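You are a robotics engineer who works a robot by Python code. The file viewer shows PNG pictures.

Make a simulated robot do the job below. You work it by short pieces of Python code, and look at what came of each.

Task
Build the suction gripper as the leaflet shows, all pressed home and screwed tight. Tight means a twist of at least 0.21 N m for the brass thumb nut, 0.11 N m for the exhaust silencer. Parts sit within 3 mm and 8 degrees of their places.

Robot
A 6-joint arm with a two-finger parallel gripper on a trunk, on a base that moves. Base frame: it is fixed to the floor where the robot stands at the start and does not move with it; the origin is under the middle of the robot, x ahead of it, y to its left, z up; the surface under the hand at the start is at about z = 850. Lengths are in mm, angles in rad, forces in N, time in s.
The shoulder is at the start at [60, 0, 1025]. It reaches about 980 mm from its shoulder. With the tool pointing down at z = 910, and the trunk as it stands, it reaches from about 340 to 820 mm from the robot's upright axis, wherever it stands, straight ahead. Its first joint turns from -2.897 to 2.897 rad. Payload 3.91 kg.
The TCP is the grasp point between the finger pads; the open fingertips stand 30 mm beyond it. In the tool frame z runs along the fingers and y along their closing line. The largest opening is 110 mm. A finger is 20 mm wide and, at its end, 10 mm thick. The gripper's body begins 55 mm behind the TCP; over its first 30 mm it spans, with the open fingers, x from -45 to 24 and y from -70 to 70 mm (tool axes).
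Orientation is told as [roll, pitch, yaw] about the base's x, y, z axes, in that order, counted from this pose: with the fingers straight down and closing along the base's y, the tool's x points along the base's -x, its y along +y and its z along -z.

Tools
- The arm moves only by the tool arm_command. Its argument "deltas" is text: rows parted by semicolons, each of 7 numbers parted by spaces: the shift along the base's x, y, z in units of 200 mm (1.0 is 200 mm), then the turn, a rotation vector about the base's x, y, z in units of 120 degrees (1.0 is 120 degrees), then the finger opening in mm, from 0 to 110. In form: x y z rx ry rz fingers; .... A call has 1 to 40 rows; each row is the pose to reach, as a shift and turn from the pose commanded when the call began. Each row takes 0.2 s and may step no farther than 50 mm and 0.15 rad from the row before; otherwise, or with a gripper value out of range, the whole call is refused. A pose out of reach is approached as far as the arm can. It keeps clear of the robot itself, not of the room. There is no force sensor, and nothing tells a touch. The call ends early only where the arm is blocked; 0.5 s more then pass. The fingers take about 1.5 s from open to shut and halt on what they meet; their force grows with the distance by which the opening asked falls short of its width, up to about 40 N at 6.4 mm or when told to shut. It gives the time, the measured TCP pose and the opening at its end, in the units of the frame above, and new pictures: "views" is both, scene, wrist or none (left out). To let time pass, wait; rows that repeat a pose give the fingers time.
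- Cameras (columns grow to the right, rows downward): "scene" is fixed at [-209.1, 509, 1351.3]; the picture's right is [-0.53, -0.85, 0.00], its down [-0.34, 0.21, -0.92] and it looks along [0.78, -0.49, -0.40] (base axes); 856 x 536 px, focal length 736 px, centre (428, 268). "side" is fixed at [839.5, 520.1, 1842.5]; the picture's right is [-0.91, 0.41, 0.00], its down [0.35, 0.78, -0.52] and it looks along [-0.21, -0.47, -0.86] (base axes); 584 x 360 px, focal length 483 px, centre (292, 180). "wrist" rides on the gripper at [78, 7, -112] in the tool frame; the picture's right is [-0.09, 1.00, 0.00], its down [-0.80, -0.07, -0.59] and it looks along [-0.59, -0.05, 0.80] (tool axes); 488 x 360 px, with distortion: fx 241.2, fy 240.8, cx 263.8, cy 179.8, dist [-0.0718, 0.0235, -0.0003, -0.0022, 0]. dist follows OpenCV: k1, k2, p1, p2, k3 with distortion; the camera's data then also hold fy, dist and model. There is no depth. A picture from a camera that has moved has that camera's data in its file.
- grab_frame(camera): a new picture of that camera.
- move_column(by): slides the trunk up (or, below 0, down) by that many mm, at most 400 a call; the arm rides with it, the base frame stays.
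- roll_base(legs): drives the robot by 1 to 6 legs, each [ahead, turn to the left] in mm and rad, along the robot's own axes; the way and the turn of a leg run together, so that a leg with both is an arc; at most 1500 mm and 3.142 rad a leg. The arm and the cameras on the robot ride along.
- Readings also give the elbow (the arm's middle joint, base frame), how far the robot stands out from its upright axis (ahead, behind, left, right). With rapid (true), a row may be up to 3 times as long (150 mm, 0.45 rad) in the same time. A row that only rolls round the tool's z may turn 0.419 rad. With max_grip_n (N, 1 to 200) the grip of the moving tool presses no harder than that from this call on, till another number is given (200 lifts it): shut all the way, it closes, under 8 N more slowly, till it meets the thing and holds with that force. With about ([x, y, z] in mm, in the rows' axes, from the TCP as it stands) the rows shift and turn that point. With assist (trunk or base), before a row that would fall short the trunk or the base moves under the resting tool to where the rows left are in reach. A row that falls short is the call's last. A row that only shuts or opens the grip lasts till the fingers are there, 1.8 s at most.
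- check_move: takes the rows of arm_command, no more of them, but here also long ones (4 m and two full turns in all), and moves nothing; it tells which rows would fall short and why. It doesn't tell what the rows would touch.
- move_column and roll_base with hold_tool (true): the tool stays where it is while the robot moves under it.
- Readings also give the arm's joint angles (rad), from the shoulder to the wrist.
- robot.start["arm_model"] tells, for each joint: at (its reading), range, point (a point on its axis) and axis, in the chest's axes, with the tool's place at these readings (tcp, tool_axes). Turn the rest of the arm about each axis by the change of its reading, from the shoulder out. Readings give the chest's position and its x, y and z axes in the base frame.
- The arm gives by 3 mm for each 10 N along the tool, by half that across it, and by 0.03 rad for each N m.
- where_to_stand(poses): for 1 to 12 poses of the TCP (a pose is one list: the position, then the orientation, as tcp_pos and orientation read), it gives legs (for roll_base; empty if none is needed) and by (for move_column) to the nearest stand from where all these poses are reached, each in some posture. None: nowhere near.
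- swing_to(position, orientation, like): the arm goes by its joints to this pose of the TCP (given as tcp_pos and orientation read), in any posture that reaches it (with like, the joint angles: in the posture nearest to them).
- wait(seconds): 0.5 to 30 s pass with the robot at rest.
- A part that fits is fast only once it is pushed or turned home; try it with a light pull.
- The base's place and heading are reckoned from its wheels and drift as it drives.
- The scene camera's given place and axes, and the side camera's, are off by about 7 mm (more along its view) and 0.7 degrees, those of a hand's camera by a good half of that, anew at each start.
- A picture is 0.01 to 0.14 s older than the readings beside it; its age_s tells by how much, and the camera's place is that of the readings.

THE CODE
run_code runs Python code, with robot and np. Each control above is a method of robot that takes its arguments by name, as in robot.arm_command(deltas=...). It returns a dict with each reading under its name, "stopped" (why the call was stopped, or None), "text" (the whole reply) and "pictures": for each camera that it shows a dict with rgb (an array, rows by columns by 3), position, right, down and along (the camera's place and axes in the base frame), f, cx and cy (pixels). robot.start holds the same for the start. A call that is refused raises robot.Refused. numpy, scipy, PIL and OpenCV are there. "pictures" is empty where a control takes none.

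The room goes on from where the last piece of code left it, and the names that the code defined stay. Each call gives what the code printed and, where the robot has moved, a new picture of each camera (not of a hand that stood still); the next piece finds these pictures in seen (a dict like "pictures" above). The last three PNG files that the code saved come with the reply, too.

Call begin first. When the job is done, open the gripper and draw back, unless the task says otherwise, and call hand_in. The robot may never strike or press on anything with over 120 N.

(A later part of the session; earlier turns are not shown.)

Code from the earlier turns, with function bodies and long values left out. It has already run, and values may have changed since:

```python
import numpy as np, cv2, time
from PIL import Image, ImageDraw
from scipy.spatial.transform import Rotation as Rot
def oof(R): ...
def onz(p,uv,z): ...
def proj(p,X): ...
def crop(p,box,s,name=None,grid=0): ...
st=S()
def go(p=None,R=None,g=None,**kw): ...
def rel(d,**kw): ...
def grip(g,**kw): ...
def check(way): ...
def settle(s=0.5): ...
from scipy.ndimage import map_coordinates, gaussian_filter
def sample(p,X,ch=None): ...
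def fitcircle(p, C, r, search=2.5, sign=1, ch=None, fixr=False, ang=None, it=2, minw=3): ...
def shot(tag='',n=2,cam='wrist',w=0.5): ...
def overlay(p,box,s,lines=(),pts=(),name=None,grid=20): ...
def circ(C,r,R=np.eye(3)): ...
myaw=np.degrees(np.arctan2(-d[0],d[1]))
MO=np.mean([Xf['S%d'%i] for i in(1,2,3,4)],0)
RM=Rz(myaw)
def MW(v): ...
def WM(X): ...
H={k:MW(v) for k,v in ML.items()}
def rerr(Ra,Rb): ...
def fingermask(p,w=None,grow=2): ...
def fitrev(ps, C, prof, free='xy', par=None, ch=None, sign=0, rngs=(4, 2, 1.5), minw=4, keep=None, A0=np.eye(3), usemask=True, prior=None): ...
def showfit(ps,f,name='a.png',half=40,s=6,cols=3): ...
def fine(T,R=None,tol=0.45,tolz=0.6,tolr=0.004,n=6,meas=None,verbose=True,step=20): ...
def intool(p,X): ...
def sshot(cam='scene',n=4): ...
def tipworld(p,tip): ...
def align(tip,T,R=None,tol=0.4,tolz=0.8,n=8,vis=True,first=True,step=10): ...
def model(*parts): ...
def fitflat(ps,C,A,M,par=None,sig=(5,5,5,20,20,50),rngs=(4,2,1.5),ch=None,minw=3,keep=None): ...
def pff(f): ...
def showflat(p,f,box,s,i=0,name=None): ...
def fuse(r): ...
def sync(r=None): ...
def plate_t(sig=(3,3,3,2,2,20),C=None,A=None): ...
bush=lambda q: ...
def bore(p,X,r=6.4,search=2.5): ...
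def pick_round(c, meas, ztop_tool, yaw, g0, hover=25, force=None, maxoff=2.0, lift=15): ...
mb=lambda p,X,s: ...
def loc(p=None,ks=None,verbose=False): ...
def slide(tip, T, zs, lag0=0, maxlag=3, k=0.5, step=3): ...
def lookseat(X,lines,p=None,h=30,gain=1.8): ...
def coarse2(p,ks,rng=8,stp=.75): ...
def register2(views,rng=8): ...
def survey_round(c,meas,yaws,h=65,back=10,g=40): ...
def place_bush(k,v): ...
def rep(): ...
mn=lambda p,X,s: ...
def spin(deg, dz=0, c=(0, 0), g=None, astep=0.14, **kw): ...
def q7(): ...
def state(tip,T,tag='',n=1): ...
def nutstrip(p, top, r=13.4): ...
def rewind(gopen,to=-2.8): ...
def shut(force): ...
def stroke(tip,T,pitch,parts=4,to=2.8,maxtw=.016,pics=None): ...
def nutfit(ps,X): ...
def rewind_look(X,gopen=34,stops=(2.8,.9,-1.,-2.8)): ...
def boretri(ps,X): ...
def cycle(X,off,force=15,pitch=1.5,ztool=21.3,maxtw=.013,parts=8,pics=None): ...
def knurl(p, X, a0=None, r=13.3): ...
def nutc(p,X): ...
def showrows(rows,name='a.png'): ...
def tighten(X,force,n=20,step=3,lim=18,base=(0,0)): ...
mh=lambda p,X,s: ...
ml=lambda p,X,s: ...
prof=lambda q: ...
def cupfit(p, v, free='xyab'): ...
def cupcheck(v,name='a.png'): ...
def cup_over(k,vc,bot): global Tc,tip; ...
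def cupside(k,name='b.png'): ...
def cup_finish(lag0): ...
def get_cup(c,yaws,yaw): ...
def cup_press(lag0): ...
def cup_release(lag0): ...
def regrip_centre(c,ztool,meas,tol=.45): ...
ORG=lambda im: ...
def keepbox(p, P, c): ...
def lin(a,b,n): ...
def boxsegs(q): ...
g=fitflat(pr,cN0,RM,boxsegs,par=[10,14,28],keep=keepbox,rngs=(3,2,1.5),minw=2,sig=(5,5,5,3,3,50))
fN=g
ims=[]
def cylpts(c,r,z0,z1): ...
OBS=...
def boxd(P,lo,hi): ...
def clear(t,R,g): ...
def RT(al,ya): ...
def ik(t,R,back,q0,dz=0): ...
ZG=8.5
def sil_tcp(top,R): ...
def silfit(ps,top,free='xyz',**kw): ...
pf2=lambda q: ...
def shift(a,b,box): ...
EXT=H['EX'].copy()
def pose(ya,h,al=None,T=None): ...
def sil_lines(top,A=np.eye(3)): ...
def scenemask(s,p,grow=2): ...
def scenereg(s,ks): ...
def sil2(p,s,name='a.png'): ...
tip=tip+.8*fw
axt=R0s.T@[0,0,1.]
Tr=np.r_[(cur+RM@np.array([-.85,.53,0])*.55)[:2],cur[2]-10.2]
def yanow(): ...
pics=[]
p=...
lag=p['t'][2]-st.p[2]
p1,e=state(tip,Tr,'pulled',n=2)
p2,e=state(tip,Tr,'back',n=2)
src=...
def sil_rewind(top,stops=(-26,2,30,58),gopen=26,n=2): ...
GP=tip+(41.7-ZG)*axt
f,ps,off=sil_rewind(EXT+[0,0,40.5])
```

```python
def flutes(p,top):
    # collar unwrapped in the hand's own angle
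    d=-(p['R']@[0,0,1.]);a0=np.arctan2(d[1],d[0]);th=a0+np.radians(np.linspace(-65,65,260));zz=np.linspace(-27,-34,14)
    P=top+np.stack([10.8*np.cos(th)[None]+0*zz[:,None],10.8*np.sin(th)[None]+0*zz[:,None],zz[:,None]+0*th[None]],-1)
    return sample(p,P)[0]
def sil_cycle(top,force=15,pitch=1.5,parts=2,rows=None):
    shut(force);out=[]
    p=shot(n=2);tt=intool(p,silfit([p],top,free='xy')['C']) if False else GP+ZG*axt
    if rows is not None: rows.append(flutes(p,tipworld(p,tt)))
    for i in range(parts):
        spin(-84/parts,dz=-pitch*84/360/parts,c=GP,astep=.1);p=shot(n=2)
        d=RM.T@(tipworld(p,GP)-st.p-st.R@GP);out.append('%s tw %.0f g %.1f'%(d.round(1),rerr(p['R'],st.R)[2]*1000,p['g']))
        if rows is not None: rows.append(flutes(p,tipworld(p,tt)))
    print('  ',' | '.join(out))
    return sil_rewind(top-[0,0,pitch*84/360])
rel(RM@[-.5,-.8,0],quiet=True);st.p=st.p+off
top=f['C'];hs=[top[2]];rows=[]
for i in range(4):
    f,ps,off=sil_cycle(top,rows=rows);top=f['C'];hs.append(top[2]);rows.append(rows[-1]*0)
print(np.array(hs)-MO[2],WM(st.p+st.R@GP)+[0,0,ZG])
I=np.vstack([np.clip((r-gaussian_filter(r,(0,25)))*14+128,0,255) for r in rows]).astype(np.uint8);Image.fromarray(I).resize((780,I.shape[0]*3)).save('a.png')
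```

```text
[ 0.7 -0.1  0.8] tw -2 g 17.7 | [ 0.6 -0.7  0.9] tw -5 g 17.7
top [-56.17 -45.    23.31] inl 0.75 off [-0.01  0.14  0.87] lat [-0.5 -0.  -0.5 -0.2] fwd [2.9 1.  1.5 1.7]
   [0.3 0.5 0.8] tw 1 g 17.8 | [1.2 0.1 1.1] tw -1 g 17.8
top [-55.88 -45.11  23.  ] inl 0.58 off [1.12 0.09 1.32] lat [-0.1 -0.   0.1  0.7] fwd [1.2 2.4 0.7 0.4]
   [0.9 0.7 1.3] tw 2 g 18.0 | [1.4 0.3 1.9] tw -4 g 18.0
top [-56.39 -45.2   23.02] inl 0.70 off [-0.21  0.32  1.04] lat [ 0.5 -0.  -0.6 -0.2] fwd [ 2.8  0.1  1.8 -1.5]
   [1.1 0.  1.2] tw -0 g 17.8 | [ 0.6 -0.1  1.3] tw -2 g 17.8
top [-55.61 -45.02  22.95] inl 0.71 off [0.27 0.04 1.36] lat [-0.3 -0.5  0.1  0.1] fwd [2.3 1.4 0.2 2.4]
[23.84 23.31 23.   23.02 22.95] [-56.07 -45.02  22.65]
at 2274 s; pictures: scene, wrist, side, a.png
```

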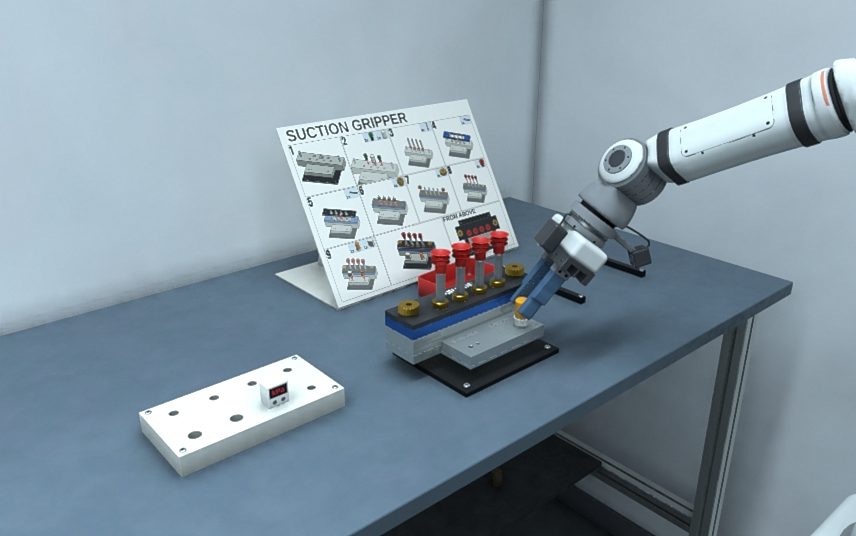

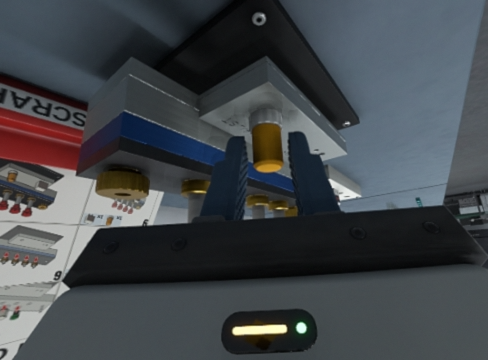

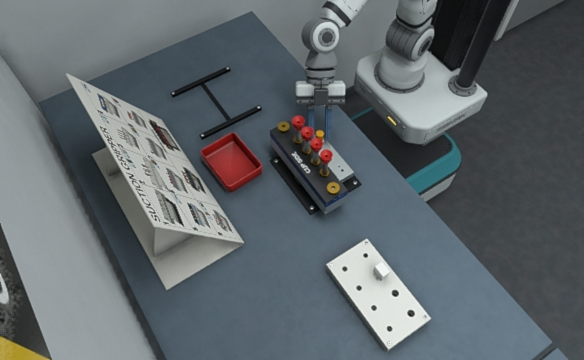

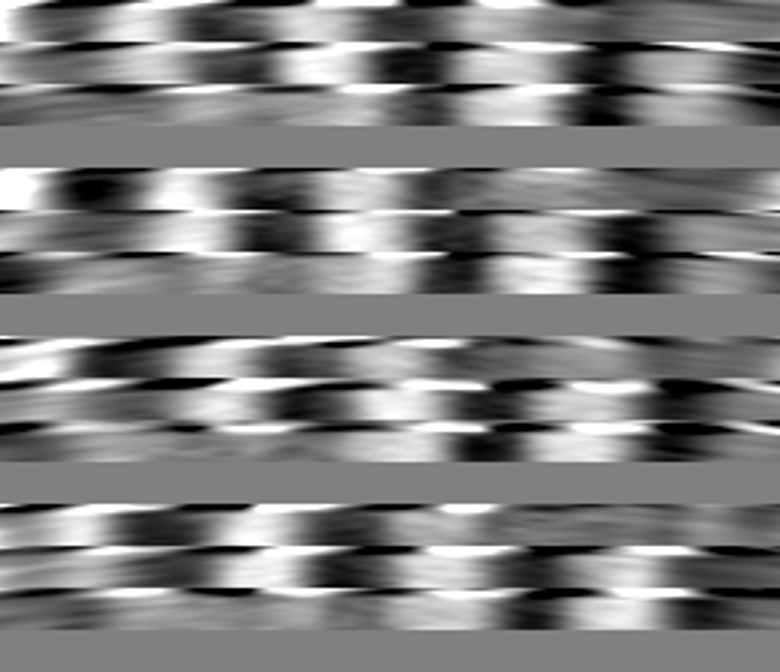

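```python
def phase(r):
    v=r[3:-2].mean(0);v=v-gaussian_filter(v,25);th=np.linspace(-65,65,260);w=np.hanning(260)
    return np.degrees(np.angle((v*w*np.exp(-2j*np.pi*th/30)).sum()))/12
wrap=lambda a:(a+15)%30-15
print([round(phase(r),1) for r in rows if r.any()])
def run_down(nmax):
    global top,f,ps,off,rows
    rows=[]
    for i in range(nmax):
        r=[];f,ps,off=sil_cycle(top,pitch=.9,rows=r);top=f['C'];hs.append(top[2]);ph=[phase(x) for x in r];rows+=r+[r[0]*0]
        d=wrap(np.diff(ph));print('== flute slip',d.round(1),'hand',WM(st.p+st.R@GP+off)+[0,0,ZG])
        if np.abs(d).max()>6: print('SLIP');break
    I=np.vstack([np.clip((r-gaussian_filter(r,(0,25)))*14+128,0,255) for r in rows]).astype(np.uint8);Image.fromarray(I).resize((780,I.shape[0]*2)).save('a.png')
    print((np.array(hs)-MO[2]).round(1))
rel([0,0,-.6],quiet=True)
run_down(8)
```

```text
[np.float64(12.6), np.float64(11.0), np.float64(9.1), np.float64(5.0), np.float64(4.7), np.float64(4.2), np.float64(-0.9), np.float64(-2.3), np.float64(-2.4), np.float64(-7.7), np.float64(-8.5), np.float64(-8.8)]
   [1.1 0.3 0.7] tw 1 g 17.9 | [ 0.6 -0.   0.5] tw -1 g 17.9
top [-56.1  -45.09  22.29] inl 0.66 off [-0.86  0.17  0.59] lat [ 0.4  0.2 -0.5 -0.4] fwd [ 1.2  1.4  0.6 -0.8]
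== flute slip [-0.6 -1.6] hand [-56.93 -44.85  22.43]
   [1.3 0.4 1.1] tw 1 g 18.0 | [ 0.8 -0.4  1.4] tw -4 g 17.9
top [-55.89 -45.18  21.8 ] inl 0.73 off [-0.56  0.19  0.69] lat [ 0.4 -0.2 -0.5 -1. ] fwd [0.  0.9 2.5 1.7]
== flute slip [ 0.3 -1.3] hand [-56.63 -44.84  22.33]
   [0.3 0.2 1.3] tw -3 g 17.7 | [ 0.1 -0.2  1.3] tw -4 g 18.0
top [-56.21 -44.9   21.88] inl 0.72 off [-1.06  0.48  0.77] lat [-0.3 -0.7 -0.7 -0.9] fwd [ 1.1 -0.1  1.6  1.5]
== flute slip [-0.1 -0.7] hand [-57.13 -44.55  22.19]
   [-0.3 -0.1  1. ] tw -2 g 17.9 | [-0.5  0.4  0. ] tw 2 g 17.9
top [-56.01 -45.01  20.92] inl 0.82 off [-0.42  0.23 -0.15] lat [-0.1  0.1 -0.4  0.1] fwd [ 0.9  2.6  0.8 -2.4]
== flute slip [-1.5  0.3] hand [-56.49 -44.79  21.06]
   [ 0.7  0.4 -0.9] tw -2 g 17.8 | [ 0.4 -0.6 -0.8] tw -3 g 17.8
top [-56.08 -44.97  21.14] inl 0.77 off [-0.21  0.56  0.33] lat [-0.3  0.  -0.4 -1.7] fwd [-0.5 -1.   1.9 -0.9]
== flute slip [-0.4 -0.8] hand [-56.29 -44.47  21.33]
   [0.9 0.2 0.3] tw 0 g 18.2 | [ 1.  -0.6  1. ] tw 1 g 18.0
top [-55.69 -44.92  20.42] inl 0.70 off [-0.67  0.5   0.64] lat [ 0.2  0.1 -1.2  0.1] fwd [5.5 2.3 0.  0.8]
== flute slip [-1.5 -0.8] hand [-56.74 -44.52  21.43]
   [0.4 0.3 1. ] tw 1 g 17.9 | [-0.3 -0.2  0.4] tw -3 g 17.9
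top [-55.93 -45.08  20.53] inl 0.74 off [-0.26  0.61  0.18] lat [-0.2  0.6 -2.1 -0.7] fwd [-0.6  0.5  0.9 -0.7]
== flute slip [-1.  -1.6] hand [-56.33 -44.41  20.76]
   [ 1.  -0.1 -0.4] tw -2 g 18.0 | [-0.7  0.4  0.2] tw 4 g 17.9
top [-55.46 -45.05  20.18] inl 0.77 off [-0.47  0.43  0.58] lat [-0.4 -0.3 -0.7 -0.5] fwd [2.9 2.  1.  1.1]
== flute slip [ -0.6 -12.4] hand [-56.55 -44.59  20.95]
SLIP
[23.8 23.3 23.  23.  22.9 22.3 21.8 21.9 20.9 21.1 20.4 20.5 20.2]
at 2394 s; pictures: scene, wrist, side, a.png
```

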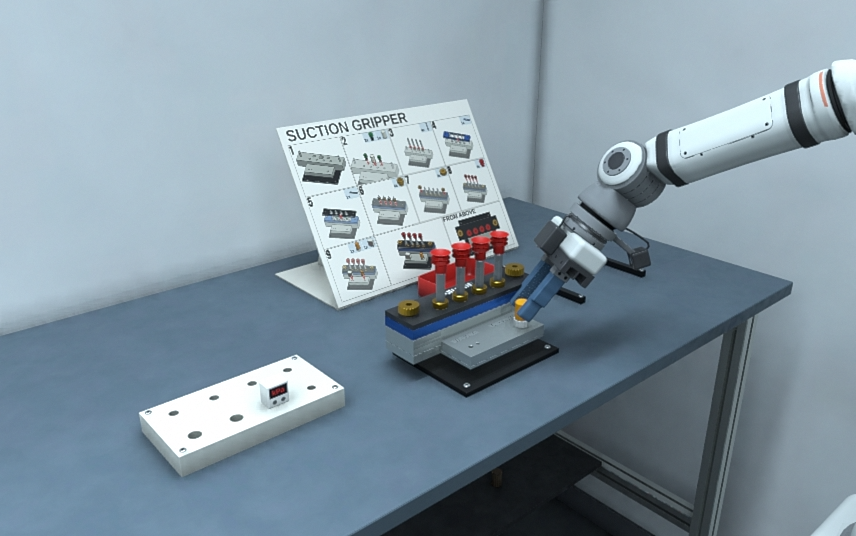

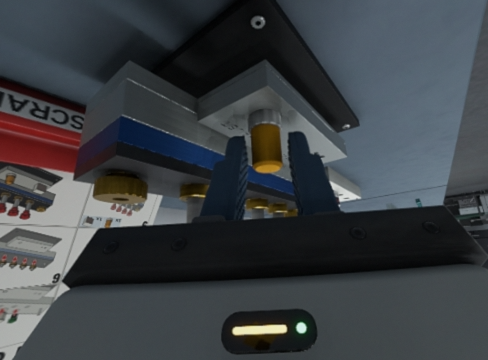

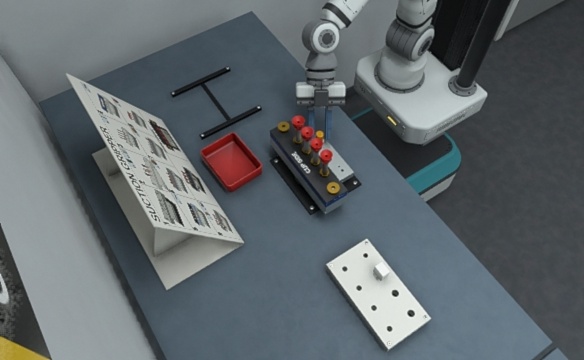

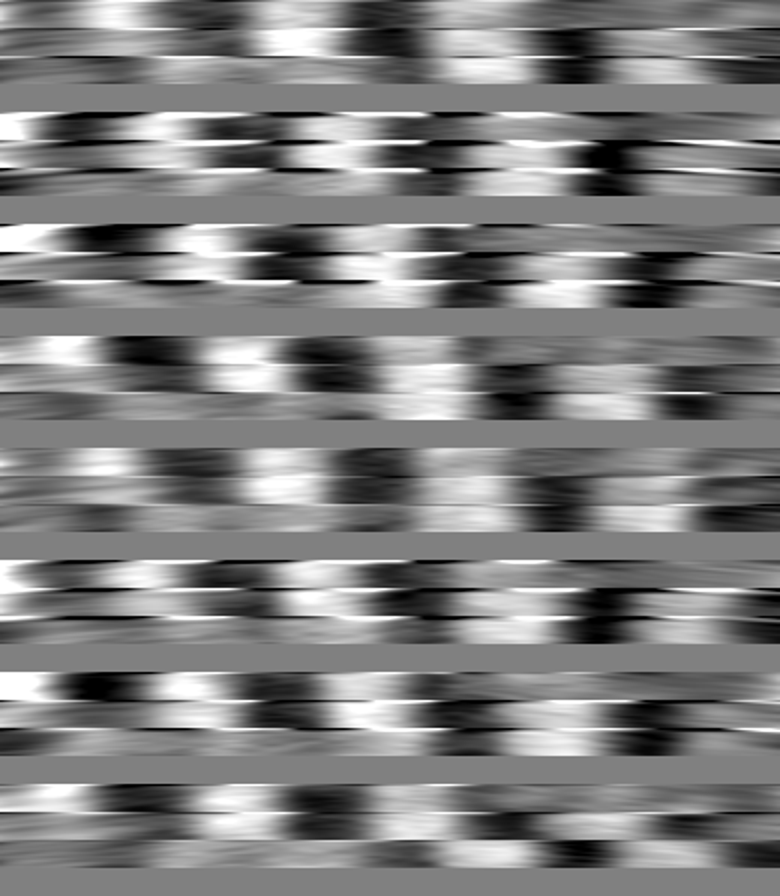

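```python
rel([0,0,-.4],quiet=True)
def sil_steps(n=20,a=4,lim=14,base=(0,0)):
    tt=GP+ZG*axt;p=shot(n=2);ph=[phase(flutes(p,tipworld(p,tt)))];out=[]
    for i in range(n):
        r=spin(-a,c=GP);t0=rerr(fuse(r)[1],st.R)[2]*1000-base[0];p=shot(n=2);tw=rerr(p['R'],st.R)[2]*1000-base[1]
        ph.append(phase(flutes(p,tipworld(p,tt))));out.append((t0,tw,wrap(ph[-1]-ph[-2]),p['g']))
        if tw>lim: break
    out=np.array(out);np.set_printoptions(linewidth=200);print(out.T.round(1));print('mean',out.mean(0));return out
b=sil_steps();base=b.mean(0)[:2]
spin(58-yanow(),c=GP,astep=.12);shut(30)
o1=sil_steps(base=base)
```

```text
[[ 1.7  4.1 -2.1  0.4  2.6  2.6  5.3  4.4  2.4  3.4  2.9  3.1  4.   4.3  3.3  4.1  2.4  3.2  4.   3. ]
 [ 1.6  3.9 -2.1  1.2  3.6  2.4  5.3  4.3  4.4  3.8  3.6  3.   4.7  5.8  3.8  3.6  2.8  1.7  4.2  2.8]
 [-4.9 -3.2 -7.1 -2.4 -7.1 -1.8 -2.7 -1.2 -5.6 -5.4 -5.2 -0.1 -3.2 -1.6 -1.6 -5.8 -6.1 -6.9 -4.5 -4.9]
 [25.8 25.8 25.8 25.8 25.8 25.8 25.8 25.8 25.8 25.8 25.8 25.8 25.8 25.8 25.8 25.8 25.8 25.8 25.8 25.8]]
mean [ 2.96  3.22 -4.07 25.8 ]
[[ 2.5  5.   2.5  9.1  4.3  3.   7.2  4.7  4.5  2.1  3.5  8.3  4.3  3.1  3.7  5.3  7.1  5.1  4.5  4. ]
 [ 1.2  4.7  1.9  6.9  3.7  1.6  6.5  2.9  2.4 -1.1  2.6  6.9  4.5  2.8  3.9  3.6  4.1  4.1  0.6  2.4]
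 [-1.1  0.1 -0.1 -2.7 -4.  -5.  -3.5 -3.6 -4.2 -4.5 -3.9 -4.  -3.7 -4.  -3.9 -3.9 -4.1 -4.6 -4.7 -3.2]
 [17.5 17.5 17.5 17.5 17.5 17.5 17.5 17.5 17.6 17.6 17.4 17.4 17.5 17.7 17.7 17.7 17.8 17.8 17.8 17.5]]
mean [ 4.68  3.32 -3.42 17.57]
at 2442 s; pictures: scene, wrist, side
```

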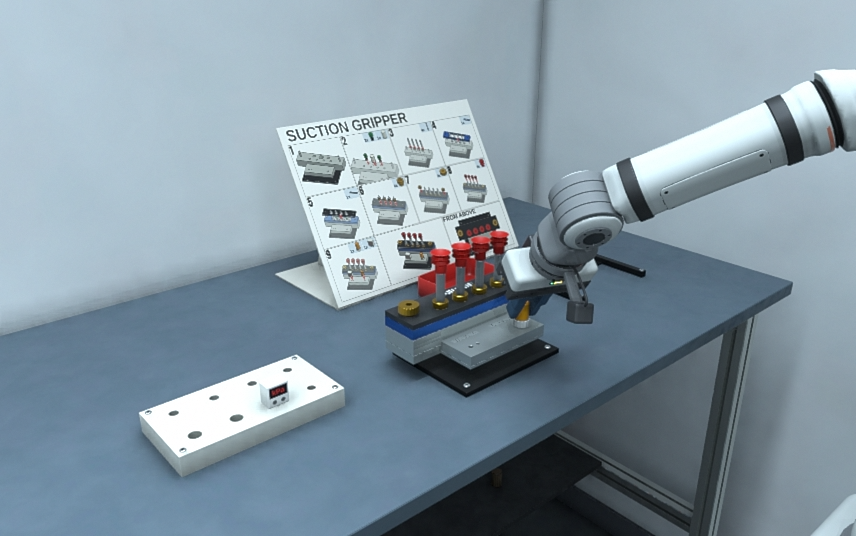

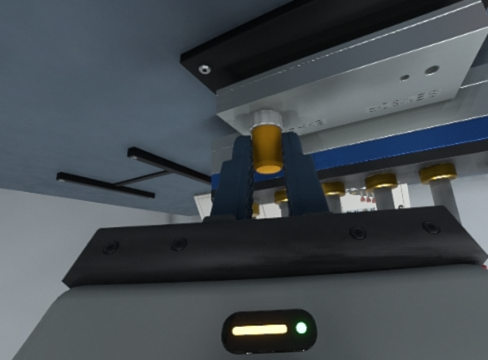

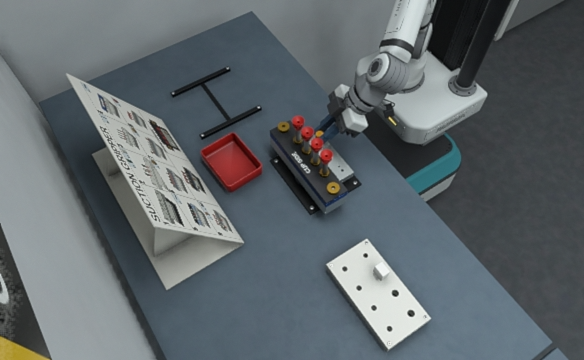

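```python
grip(26,quiet=True);settle(.5);spin(58-yanow(),c=GP,astep=.12);shut(200)
o2=sil_steps(base=base)
```

```text
[[ 7.6 11.1 10.8 15.6 10.2  9.2  3.2  3.9 11.6  8.8  3.7 12.4  8.7 12.2  9.7  7.5 14.2  3.   8.3 10.1]
 [ 4.8  7.6 10.  12.7  7.6  8.9  3.3  1.5 10.2  8.3  1.7 11.2  7.7  9.4  8.1  5.3 11.8  1.3  5.3  9. ]
 [-2.7 -4.7 -3.2 -3.8 -3.7 -4.5 -5.1 -2.8 -4.4 -4.3 -3.8 -4.  -4.3 -3.5 -4.5 -3.1 -3.9 -5.1 -3.9 -4. ]
 [17.5 17.4 17.5 17.5 17.5 17.5 17.5 17.5 17.5 17.5 17.4 17.5 17.4 17.5 17.5 17.1 17.3 17.3 17.3 17.3]]
mean [ 9.08  7.27 -3.96 17.43]
at 2469 s; pictures: scene, wrist, side
```

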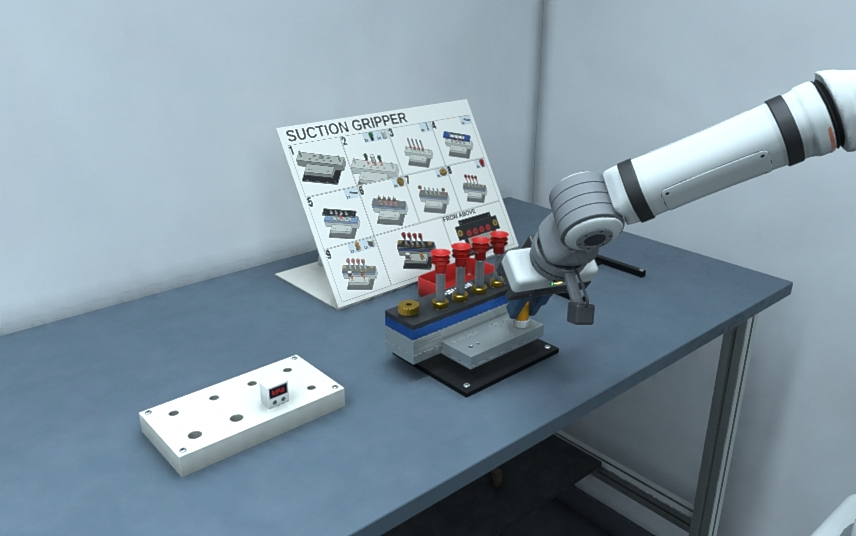

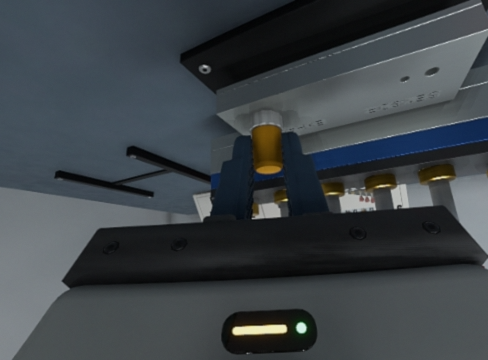

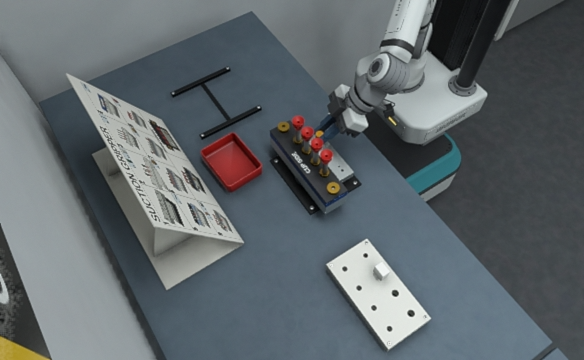

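```python
grip(26,quiet=True);settle(.5);spin(58-yanow(),c=GP,astep=.12)
b2=sil_steps()
```

```text
[[ 0.7  4.   3.4  3.1  2.2  2.2  2.9  3.2  1.5  3.4  3.3  4.1  3.1  4.5  3.3  3.2 -4.8 -0.7  0.2  2.5]
 [ 1.6  4.   2.2  2.5  3.1  3.1  3.9  2.4  1.5  3.8  3.8  4.2  4.1  4.4  3.9  3.7 -3.8 -0.7  0.3  3.8]
 [-1.4 -3.9 -7.2 -0.1 -5.1 -0.2 -3.8 -2.9 -1.1 -6.9 -9.5  0.2 -5.6 -6.4 -3.3 -2.  -7.8 -1.4 -2.  -4.5]
 [26.4 26.4 26.4 26.4 26.4 26.4 26.4 26.4 26.4 26.4 26.4 26.4 26.4 26.4 26.4 26.4 26.4 26.4 26.4 26.4]]
mean [ 2.25  2.59 -3.75 26.4 ]
at 2495 s; pictures: scene, wrist, side
```

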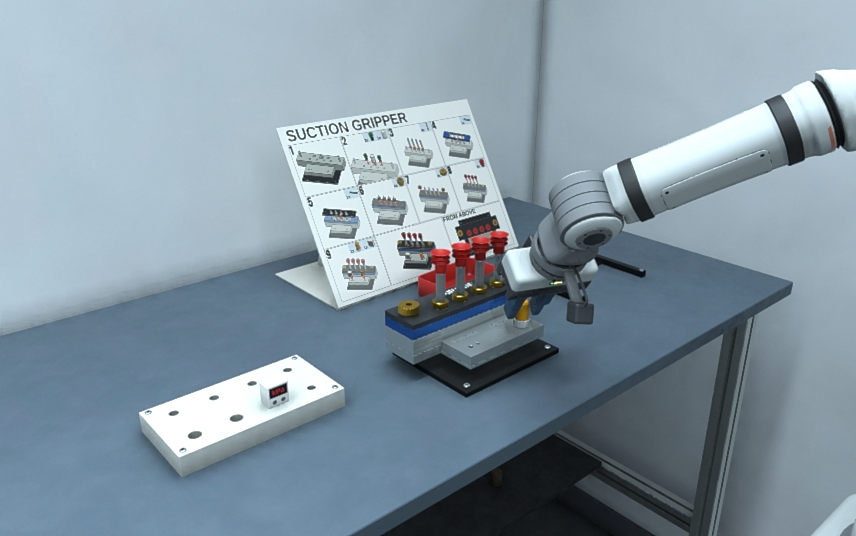

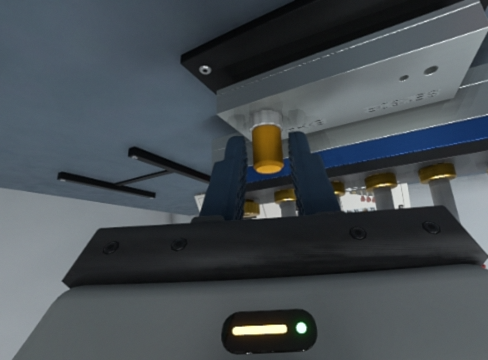

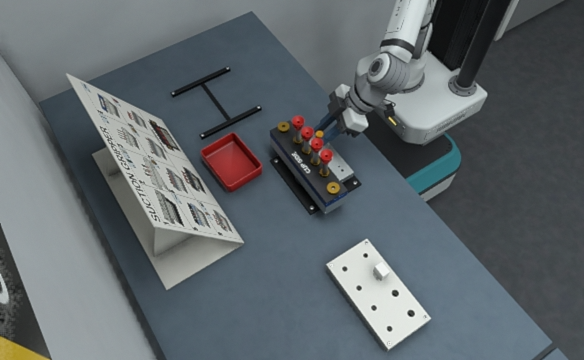

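```python
FREE=['P1','P2','B1','B2']
grip(34,quiet=True);spin(-yanow(),c=GP,astep=.1)
rel(-st.R[:,2]*35+[0,0,10],step=10,quiet=True);rel([-20,0,50],quiet=True);settle();sync()
OBS['sil']=cylpts((-56,-45),11,-16,20)
AN=30
cN=fN['C'].copy();yN=np.degrees(Rot.from_matrix(fN['A']).as_euler('xyz')[2])-myaw;print(yN)
GN=np.array([0,0,19.])
def sen_tcp(top,R): return top-[0,0,11]-R@GN
way=[(MW([-125,60,120]),RT(AN,0),44),(sen_tcp(cN,RT(AN,0))+[0,0,100],RT(AN,0),44)]
for w in way: go(*w,quiet=True)
ps=[]
check([(sen_tcp(cN,RT(AN,ya))+[0,0,22]-RT(AN,ya)[:,2]*22,RT(AN,ya),50) for ya in(-20,35,0)]+[(sen_tcp(cN,RT(AN,0)),RT(AN,0),40)])
for ya in(-20,35,0):
    R=RT(AN,ya);go(sen_tcp(cN,R)+[0,0,22]-R[:,2]*22,R,50,quiet=True,step=25);ps.append(shot(n=4))
cN0=cN.copy();BOX=boxsegs(fN['par'])
g=fitflat(ps,cN,fN['A'],BOX,keep=keepbox,rngs=(3,2,1.5),minw=2,sig=(5,5,5,3,3,50));pff(g)
ims=[]
for i,p in enumerate(ps):
    u=proj(p,g['C']-[0,0,12]);ims.append(showflat(p,g,(u[0]-36,u[1]-36,u[0]+36,u[1]+36),6,i))
Image.fromarray(np.hstack(ims)).save('b.png')
```

```text
1.147615213795513
would fall short: row 1 (row 1: the arm is stretched; short by 20.0 mm and 0.122 rad; another posture of the arm reaches the last pose; with assist the robot looks for a place from which the rows are in reach)
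EXTRA ['out of reach, approached as far as the arm can: row 3 (row 3: the arm is stretched; short by 18.0 mm and 0.122 rad)']
!! t 2503.5 tcp [504.2 274.4 969.3] yaw -4.9 g 50.3 err [ 4.  -3.7 17.2] rerr [  5.   1. 112.] 
t: 2503.5
tcp_pos: [502.7, 266.4, 970.1]
orientation: [0.006, -0.522, -0.093]
grip_width: 50.3
joint angles: [-0.92, 1.075, 0.0, 0.195, -0.471, 1.632, 1.068]
elbow: [233.1, -23.1, 1000.1]
out of reach, approached as far as the arm can: row 3 (row 3: the arm is stretched; short by 18.0 mm and 0.122 rad)
joints allow a turn about the tool's z of: [1.92, -4.014]
trunk travel left (down, up): [-270.0, 340.0]
robot x, y, heading: [-9.7, -357.3, 0.146]
stands out: [622.0, 260.0, 625.0, 263.0]
chest position: [-3.9, -356.8, 845.0]
chest axes: [[0.9897, 0.1435, 0.0], [-0.1435, 0.9897, 0.0], [0.0, 0.0, 1.0]]
Traceback (most recent call last):
  File "code188", line 14, in <module>
    R=RT(AN,ya);go(sen_tcp(cN,R)+[0,0,22]-R[:,2]*22,R,50,quiet=True,step=25);ps.append(shot(n=4))
                ~~^^^^^^^^^^^^^^^^^^^^^^^^^^^^^^^^^^^^^^^^^^^^^^^^^^^^^^^^^^
RuntimeError: stopped: None
at 2504 s; pictures: scene, wrist, side
```

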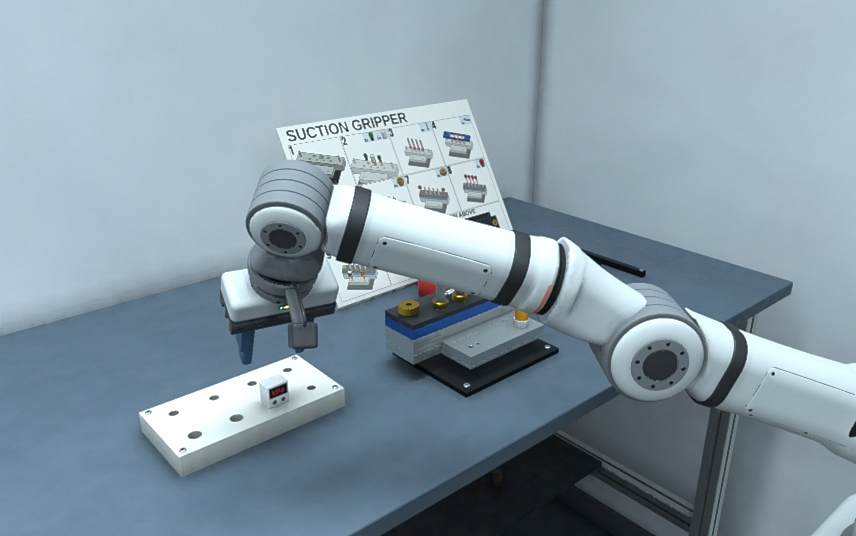

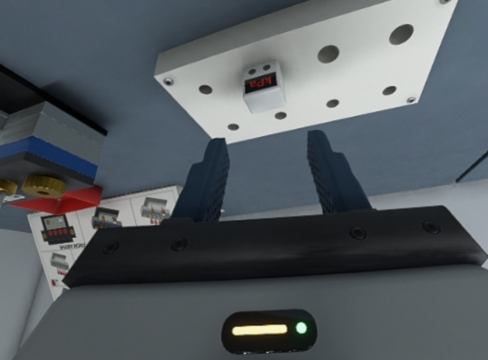

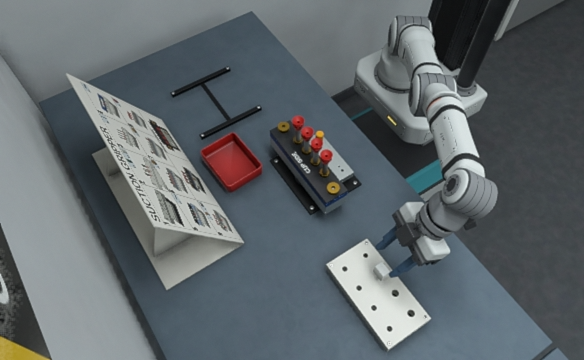

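```python
go(st.p+RM@[-45,-25,5],RT(AN,15),quiet=True,step=15)
r=robot.move_column(by=70,hold_tool=True);st.last=r;settle();sync();print(st.last['joint angles'],st.last['chest position'])
r=check([(sen_tcp(cN,RT(AN,ya))+[0,0,22]-RT(AN,ya)[:,2]*22,RT(AN,ya),50) for ya in(45,20,0)]+[(sen_tcp(cN,RT(AN,0)),RT(AN,0),40)])
assert 'every row' in r['text']
ps=[]
for ya in(45,20,0):
    R=RT(AN,ya);go(sen_tcp(cN,R)+[0,0,22]-R[:,2]*22,R,50,quiet=True,step=25);ps.append(shot(n=4))
print(st.last['joint angles'])
cN0=cN.copy();BOX=boxsegs(fN['par'])
g=fitflat(ps,cN,fN['A'],BOX,keep=keepbox,rngs=(3,2,1.5),minw=2,sig=(5,5,5,3,3,50));pff(g)
ims=[]
for i,p in enumerate(ps):
    u=proj(p,g['C']-[0,0,12]);ims.append(showflat(p,g,(u[0]-36,u[1]-36,u[0]+36,u[1]+36),6,i))
Image.fromarray(np.hstack(ims)).save('b.png')
```

```text
[-0.902, 0.609, 0.0, 1.255, -0.391, 0.883, 0.826] [-4.7, -356.3, 914.6]
every row is in reach
[-0.904, 0.817, 0.0, 0.934, -0.456, 1.093, 1.051]
C [520.71 274.68 904.73] rpy deg [-0.02 -0.05  8.42] par [] n 221 inl 0.85 med 0.32
at 2512 s; pictures: scene, wrist, side, b.png
```

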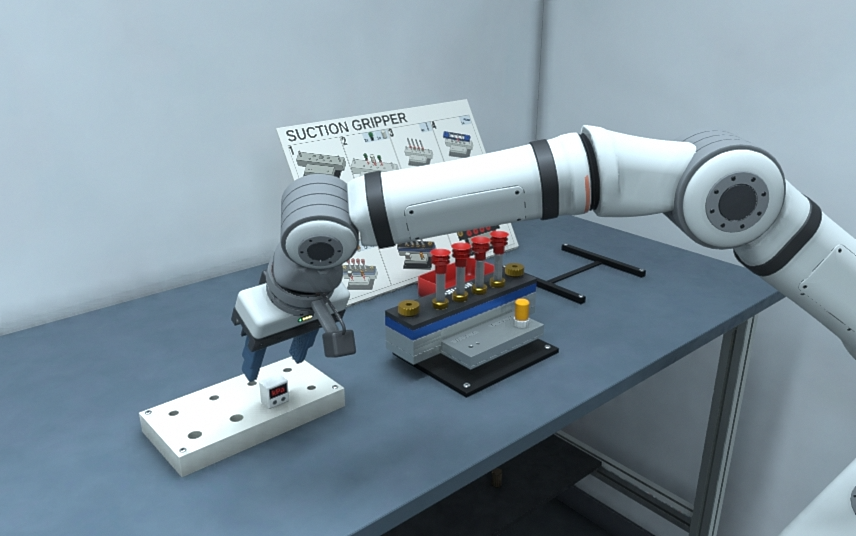

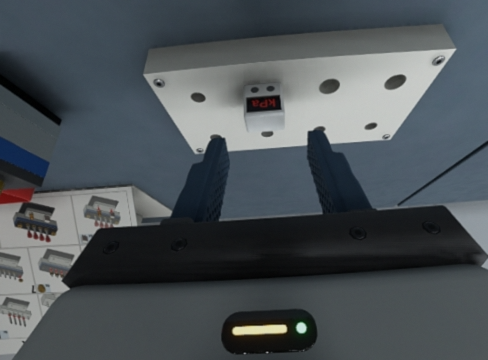

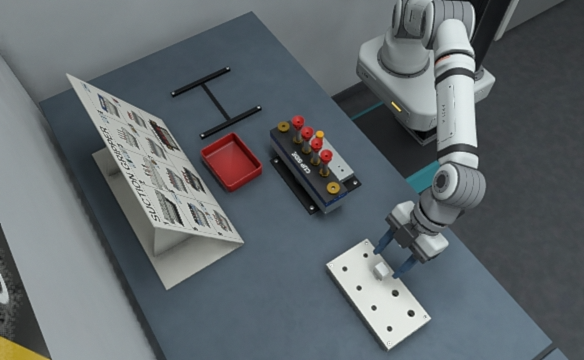

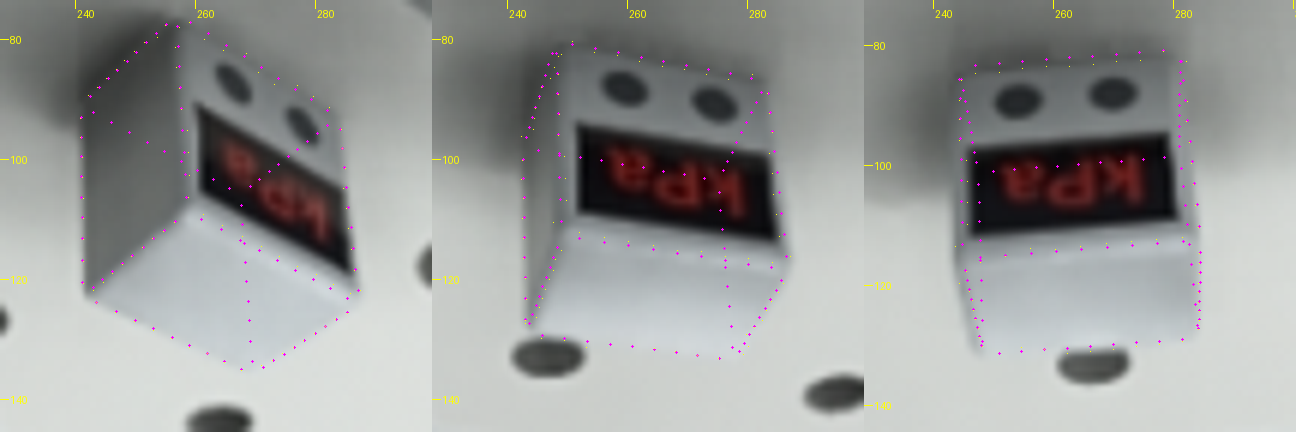

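```python
cN=g['C'].copy();cN[2]=905.0;R=RT(AN,0);cN0=cN.copy()
go(sen_tcp(cN,R)+[0,0,34],R,40,quiet=True,step=12)
fine(sen_tcp(cN,R)+[0,0,26],R,tol=1,tolz=1,tolr=.004,n=4,step=8)
fine(sen_tcp(cN,R)+[0,0,.5],R,tol=.6,tolz=.6,tolr=.004,n=5,step=6)
for i in range(4):
    p=shot(n=3);g=fitflat([p],cN,RM,BOX,keep=keepbox,rngs=(3,2,1.5),minw=2,sig=(1,5,1,3,3,10));v=intool(p,g['C']-[0,0,11]);print(v,g['inl'])
    if abs(v[1])<.5: break
    rel(p['R'][:,1]*v[1]*.8,quiet=True)
pre=p;gpre=g
shut(25);pg=shot(n=4);print(pg['g'])
for dz in(3,4,5,18):
    rel([0,0,dz],step=2.5,quiet=True);p=shot(n=1);print(RM.T@(p['t']-st.p),(rerr(p['R'],st.R)*1000).round(0))
p=shot(n=5);pl=p
Image.fromarray(np.hstack([np.array(crop(q,(225,60,315,185),5.5,grid=10)) for q in(pre,pg,p)])).save('a.png')
s=sshot(n=12);u=proj(s,cN+[0,0,5]);crop(s,(u[0]-30,u[1]-30,u[0]+30,u[1]+35),13,'b.png')
```

```text
fine 4 at [511.86 273.94 935.77] err [ 0.54  0.72 -0.68] rot [-3.4  2.3 -5. ]
fine 5 at [510.52 272.94 911.14] err [-0.8  -0.28  0.18] rot [-2.7  3.3 -6.8]
[-0.41 -0.08 19.59] 0.8571428571428571
26.9
[-0.95 -0.2   0.67] [-3.  4. -7.]
[-0.4   0.29  0.77] [-3.  3. -6.]
[-0.28 -0.6   1.38] [-3.  3. -6.]
[-0.04 -1.12 -0.96] [-3.  4. -8.]
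at 2535 s; pictures: scene, wrist, side, a.png, b.png
```

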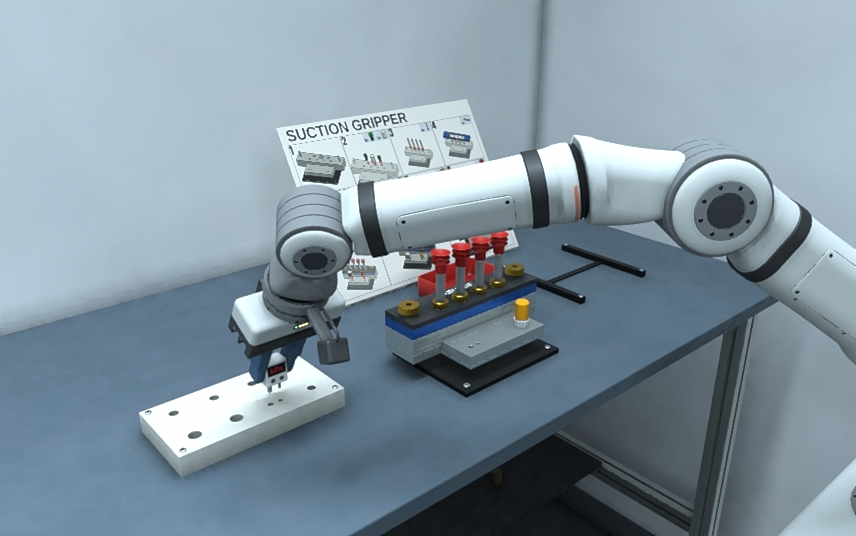

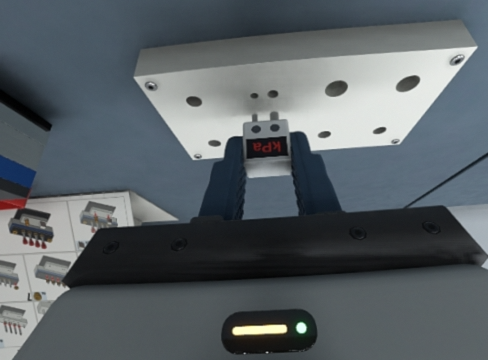

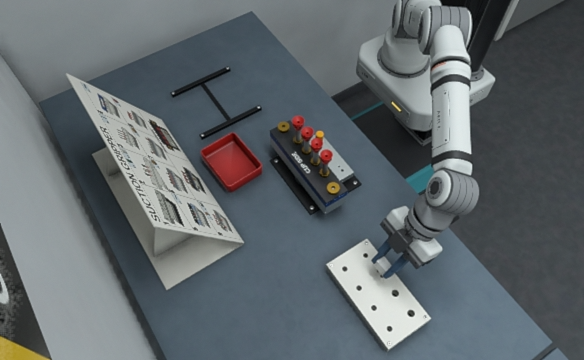

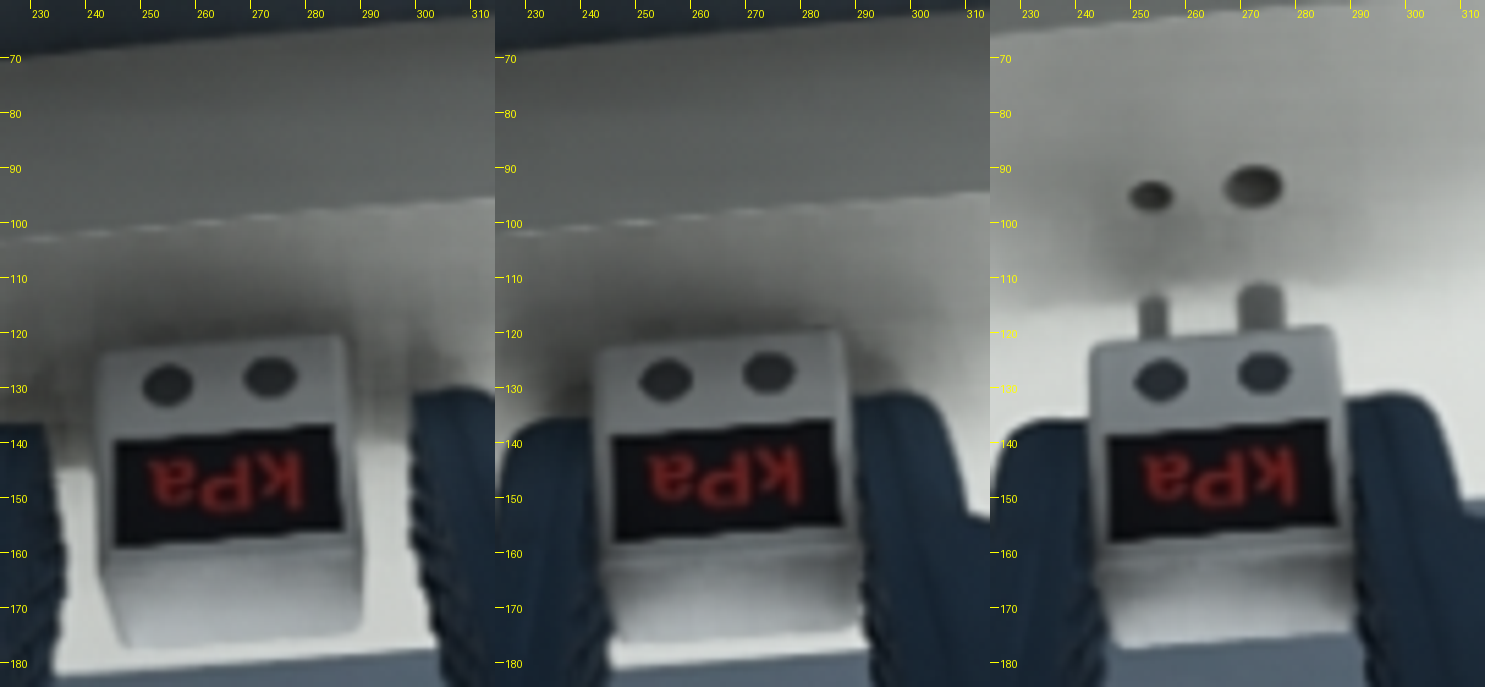

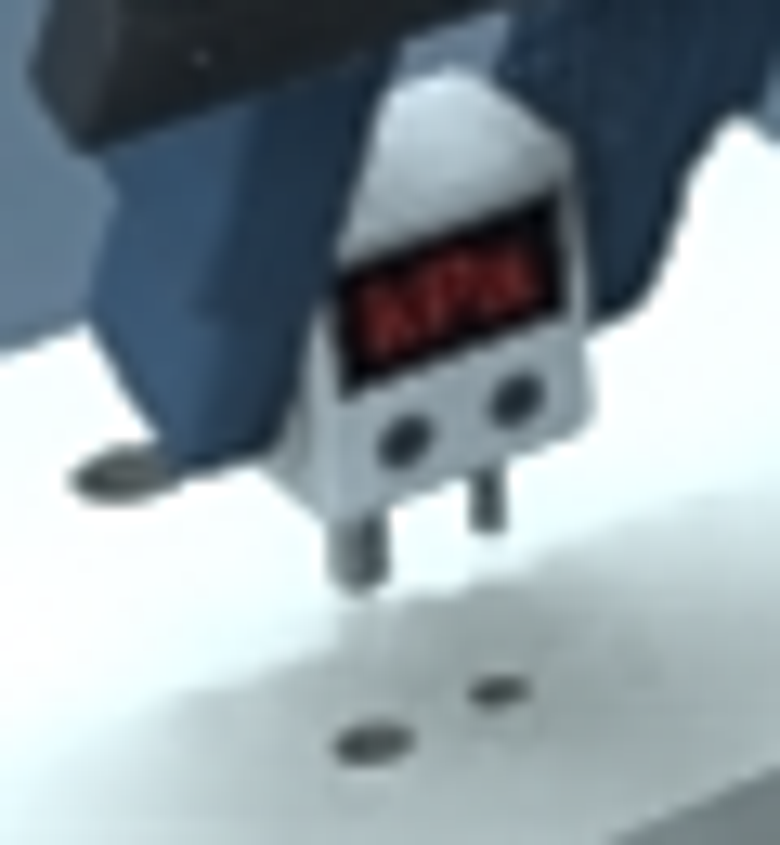

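```python
zr=cN[2]-29.2
for uv,r in(((272.3,93.3),3.6),((253.8,95.2),2.6)):
    X=onz(pl,np.array(uv),zr);f=fitcircle(pl,X,r,search=1.2,it=3);print('rack hole',RM.T@(f['C']-cN),f['r'],f['inl'])
# front-face features: display corners + outline, fitted in the tool frame
def disp(q,hx=9.4):
    y0,y1,z0,z1=q
    return model(lin((-hx,y0+1.5,z0),(-hx,y1-1.5,z0),12),lin((-hx,y0+1.5,z1),(-hx,y1-1.5,z1),12),lin((-hx,y0,z0-1.5),(-hx,y0,z1+1.5),8),lin((-hx,y1,z0-1.5),(-hx,y1,z1+1.5),8))
gd=fitflat(ps+[pre],cN,RM,disp,par=[-11.7,11.7,-2.5,-16.5],rngs=(3,2,1.5),sig=(.05,.05,.05,1,1,1));pff(gd);DISP=gd['M']
gp=fitflat([pre],cN,RM,DISP,rngs=(3,2,1.5),sig=(1,5,1,10,10,20));pff(gp);print('pre',intool(pre,gp['C']))
gg=fitflat([pg],cN,RM,DISP,rngs=(3,2,1.5),sig=(1,5,1,10,10,20));pff(gg);print('grip',intool(pg,gg['C']))
Ct=(intool(pg,gg['C'])+intool(pre,gp['C']))/2;At=pg['R'].T@RM
gl=fitflat([pl],tipworld(pl,Ct),pl['R']@At,DISP,rngs=(3,2,1.5),sig=(.5,5,.5,10,3,20));pff(gl);Ct=intool(pl,gl['C']);print('lift',Ct,pl['R'].T@gl['A'])
At=RT(AN,0).T@RM
pins={}
for k,y,r in(('P1',5,3),('P2',-8,2)):
    A=pl['R']@At;f=fitrev([pl],gl['C']+A@[0,y,-39.5],lambda q:[(q[0]-.5,0),(q[0],.5),(q[0],5)],free='yz',par=[r],A0=A,rngs=(2.5,1.5,1.2),minw=2,keep=lambda p,c,n:c[:,1]<117.5+(272-c[:,0])*.08)
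    print(k,A.T@(f['C']-gl['C']),f['par'],f['inl'],f['n']);pins[k]=f
Image.fromarray(np.hstack([showfit([pl],pins[k],name=None,half=16,s=14) for k in pins]+[showflat(pl,gl,(236,105,300,169),7)])).save('a.png')
```

```text
rack hole [ -1.24   5.14 -29.2 ] 3.671531221230104 1.0
rack hole [ -1.26  -7.85 -29.2 ] 2.6189582089343033 1.0
C [520.7  274.68 905.  ] rpy deg [-0.    0.    8.82] par [-12.41  11.45  -3.78 -17.  ] n 160 inl 0.84 med 0.19
C [520.7  274.65 905.02] rpy deg [-0.02 -0.    8.89] par [] n 40 inl 1.00 med 0.10
pre [-5.86  0.22 10.4 ]
C [521.08 276.11 905.59] rpy deg [-0.01  0.    8.84] par [] n 21 inl 1.00 med 0.18
grip [-5.69  1.39 11.26]
C [521.55 273.37 933.34] rpy deg [-0.03  0.07  8.77] par [] n 21 inl 1.00 med 0.18
lift [-5.52 -0.2  10.83] [[-0.87  0.   -0.5 ]
 [ 0.01  1.   -0.  ]
 [ 0.5  -0.01 -0.87]]
P1 [  0.21   6.39 -41.9 ] [2.86] 1.0 12
P2 [  0.19  -6.76 -41.99] [1.84] 1.0 9
at 2535 s; pictures: a.png
```

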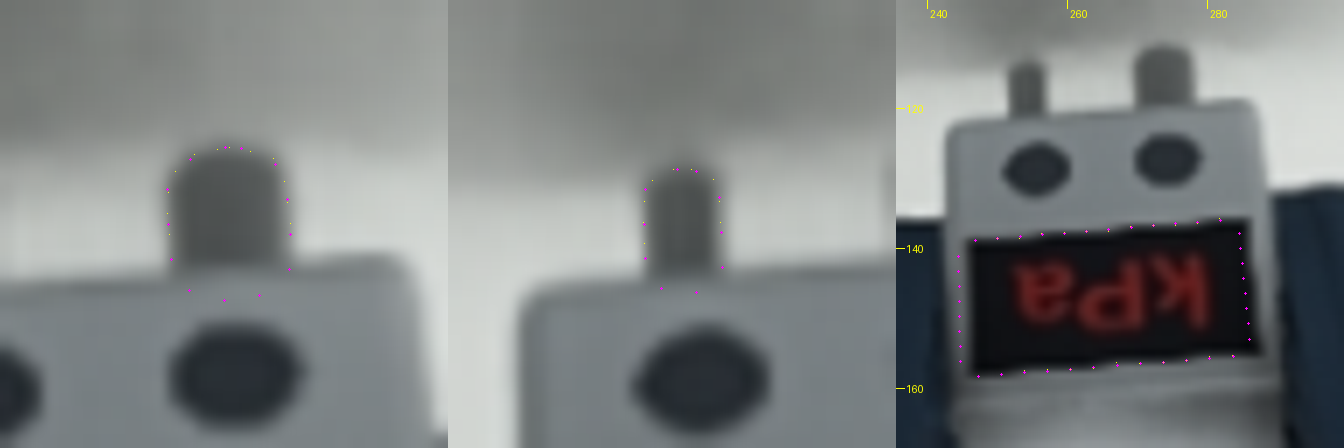

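```python
pinT={k:intool(pl,f['C']) for k,f in pins.items()};tip=(pinT['P1']+pinT['P2'])/2;print(pinT,tip)
TP=(H['P1']+H['P2'])/2;print(WM(H['P1']),WM(H['P2']))
Rw=RT(AN,0)
st.held=(Ct,At,[(13.5,0),(13.5,-29)])
def heldmask(p):
    m=fingermask(p,grow=2)
    if st.held is not None:
        P=[Ct+At@np.array([sx*10,sy*14,z]) for sx in(-1,1) for sy in(-1,1) for z in(0,-29.5)]
        cv2.fillConvexPoly(m,cv2.convexHull(np.round(proj(p,np.array([tipworld(p,x) for x in P]))).astype(np.int32)),1)
        for k,r in(('P1',3.3),('P2',2.3)):
            P=np.vstack([circ(tipworld(p,pinT[k])+[0,0,z],r) for z in(0,12)]);cv2.fillConvexPoly(m,cv2.convexHull(np.round(proj(p,P)).astype(np.int32)),1)
    return m
way=[(st.p+RM@[-20,0,55],Rw,0),(MW([-110,140,105]),Rw,0),(TP+[0,0,65]-Rw@tip,Rw,0),(TP+[0,0,25]-Rw@tip,Rw,0)]
for w in way+[(TP+[0,0,-13]-Rw@tip,Rw,0)]: print(round(min(clear(w[0],w[1],27).values()),1),end=' ')
r=check(way+[(TP+[0,0,-13]-Rw@tip,Rw,0)]);assert 'every row' in r['text']
for w in way: go(w[0],w[1],quiet=True,step=25)
settle();sync();print(st.last['joint angles'])
align(tip,TP+[0,0,12],Rw,tol=.5,step=5)
p=loc(shot(n=5),verbose=True);s=sshot(n=20)
L=[circ(H['P1'],3.3),circ(H['P2'],2.3)]+[circ(tipworld(p,pinT[k])+[0,0,z],r) for k,r in(('P1',2.9),('P2',1.9)) for z in(0,12.7)]
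overlay(p,(235,85,295,135),14,L,grid=0).save('a.png')
u=proj(s,TP+[0,0,12]);overlay(s,(u[0]-18,u[1]-18,u[0]+18,u[1]+16),24,L,grid=0).save('b.png');crop(s,(u[0]-18,u[1]-18,u[0]+18,u[1]+16),24,'c.png',grid=2)
```

```text
{'P1': array([15.24,  6.19, 47.23]), 'P2': array([15.31, -6.97, 47.29])} [15.27 -0.39 47.26]
[-56.  51. -16.] [-56.  38. -16.]
110.8 91.2 29.8 27.6 4.6 every row is in reach
[-0.681, 0.206, 0.0, 1.887, -0.515, 0.695, 1.025]
align 3 tip err [-0.15 -0.03  0.16] rot [-0.5 -0.7  3.7]
loc ['P1', 'P2', 'B1'] [ 0.27  0.37 -0.17  0.07 -0.03 -0.06] 0.09603584367242515
at 2546 s; pictures: scene, wrist, side, a.png, b.png, c.png
```

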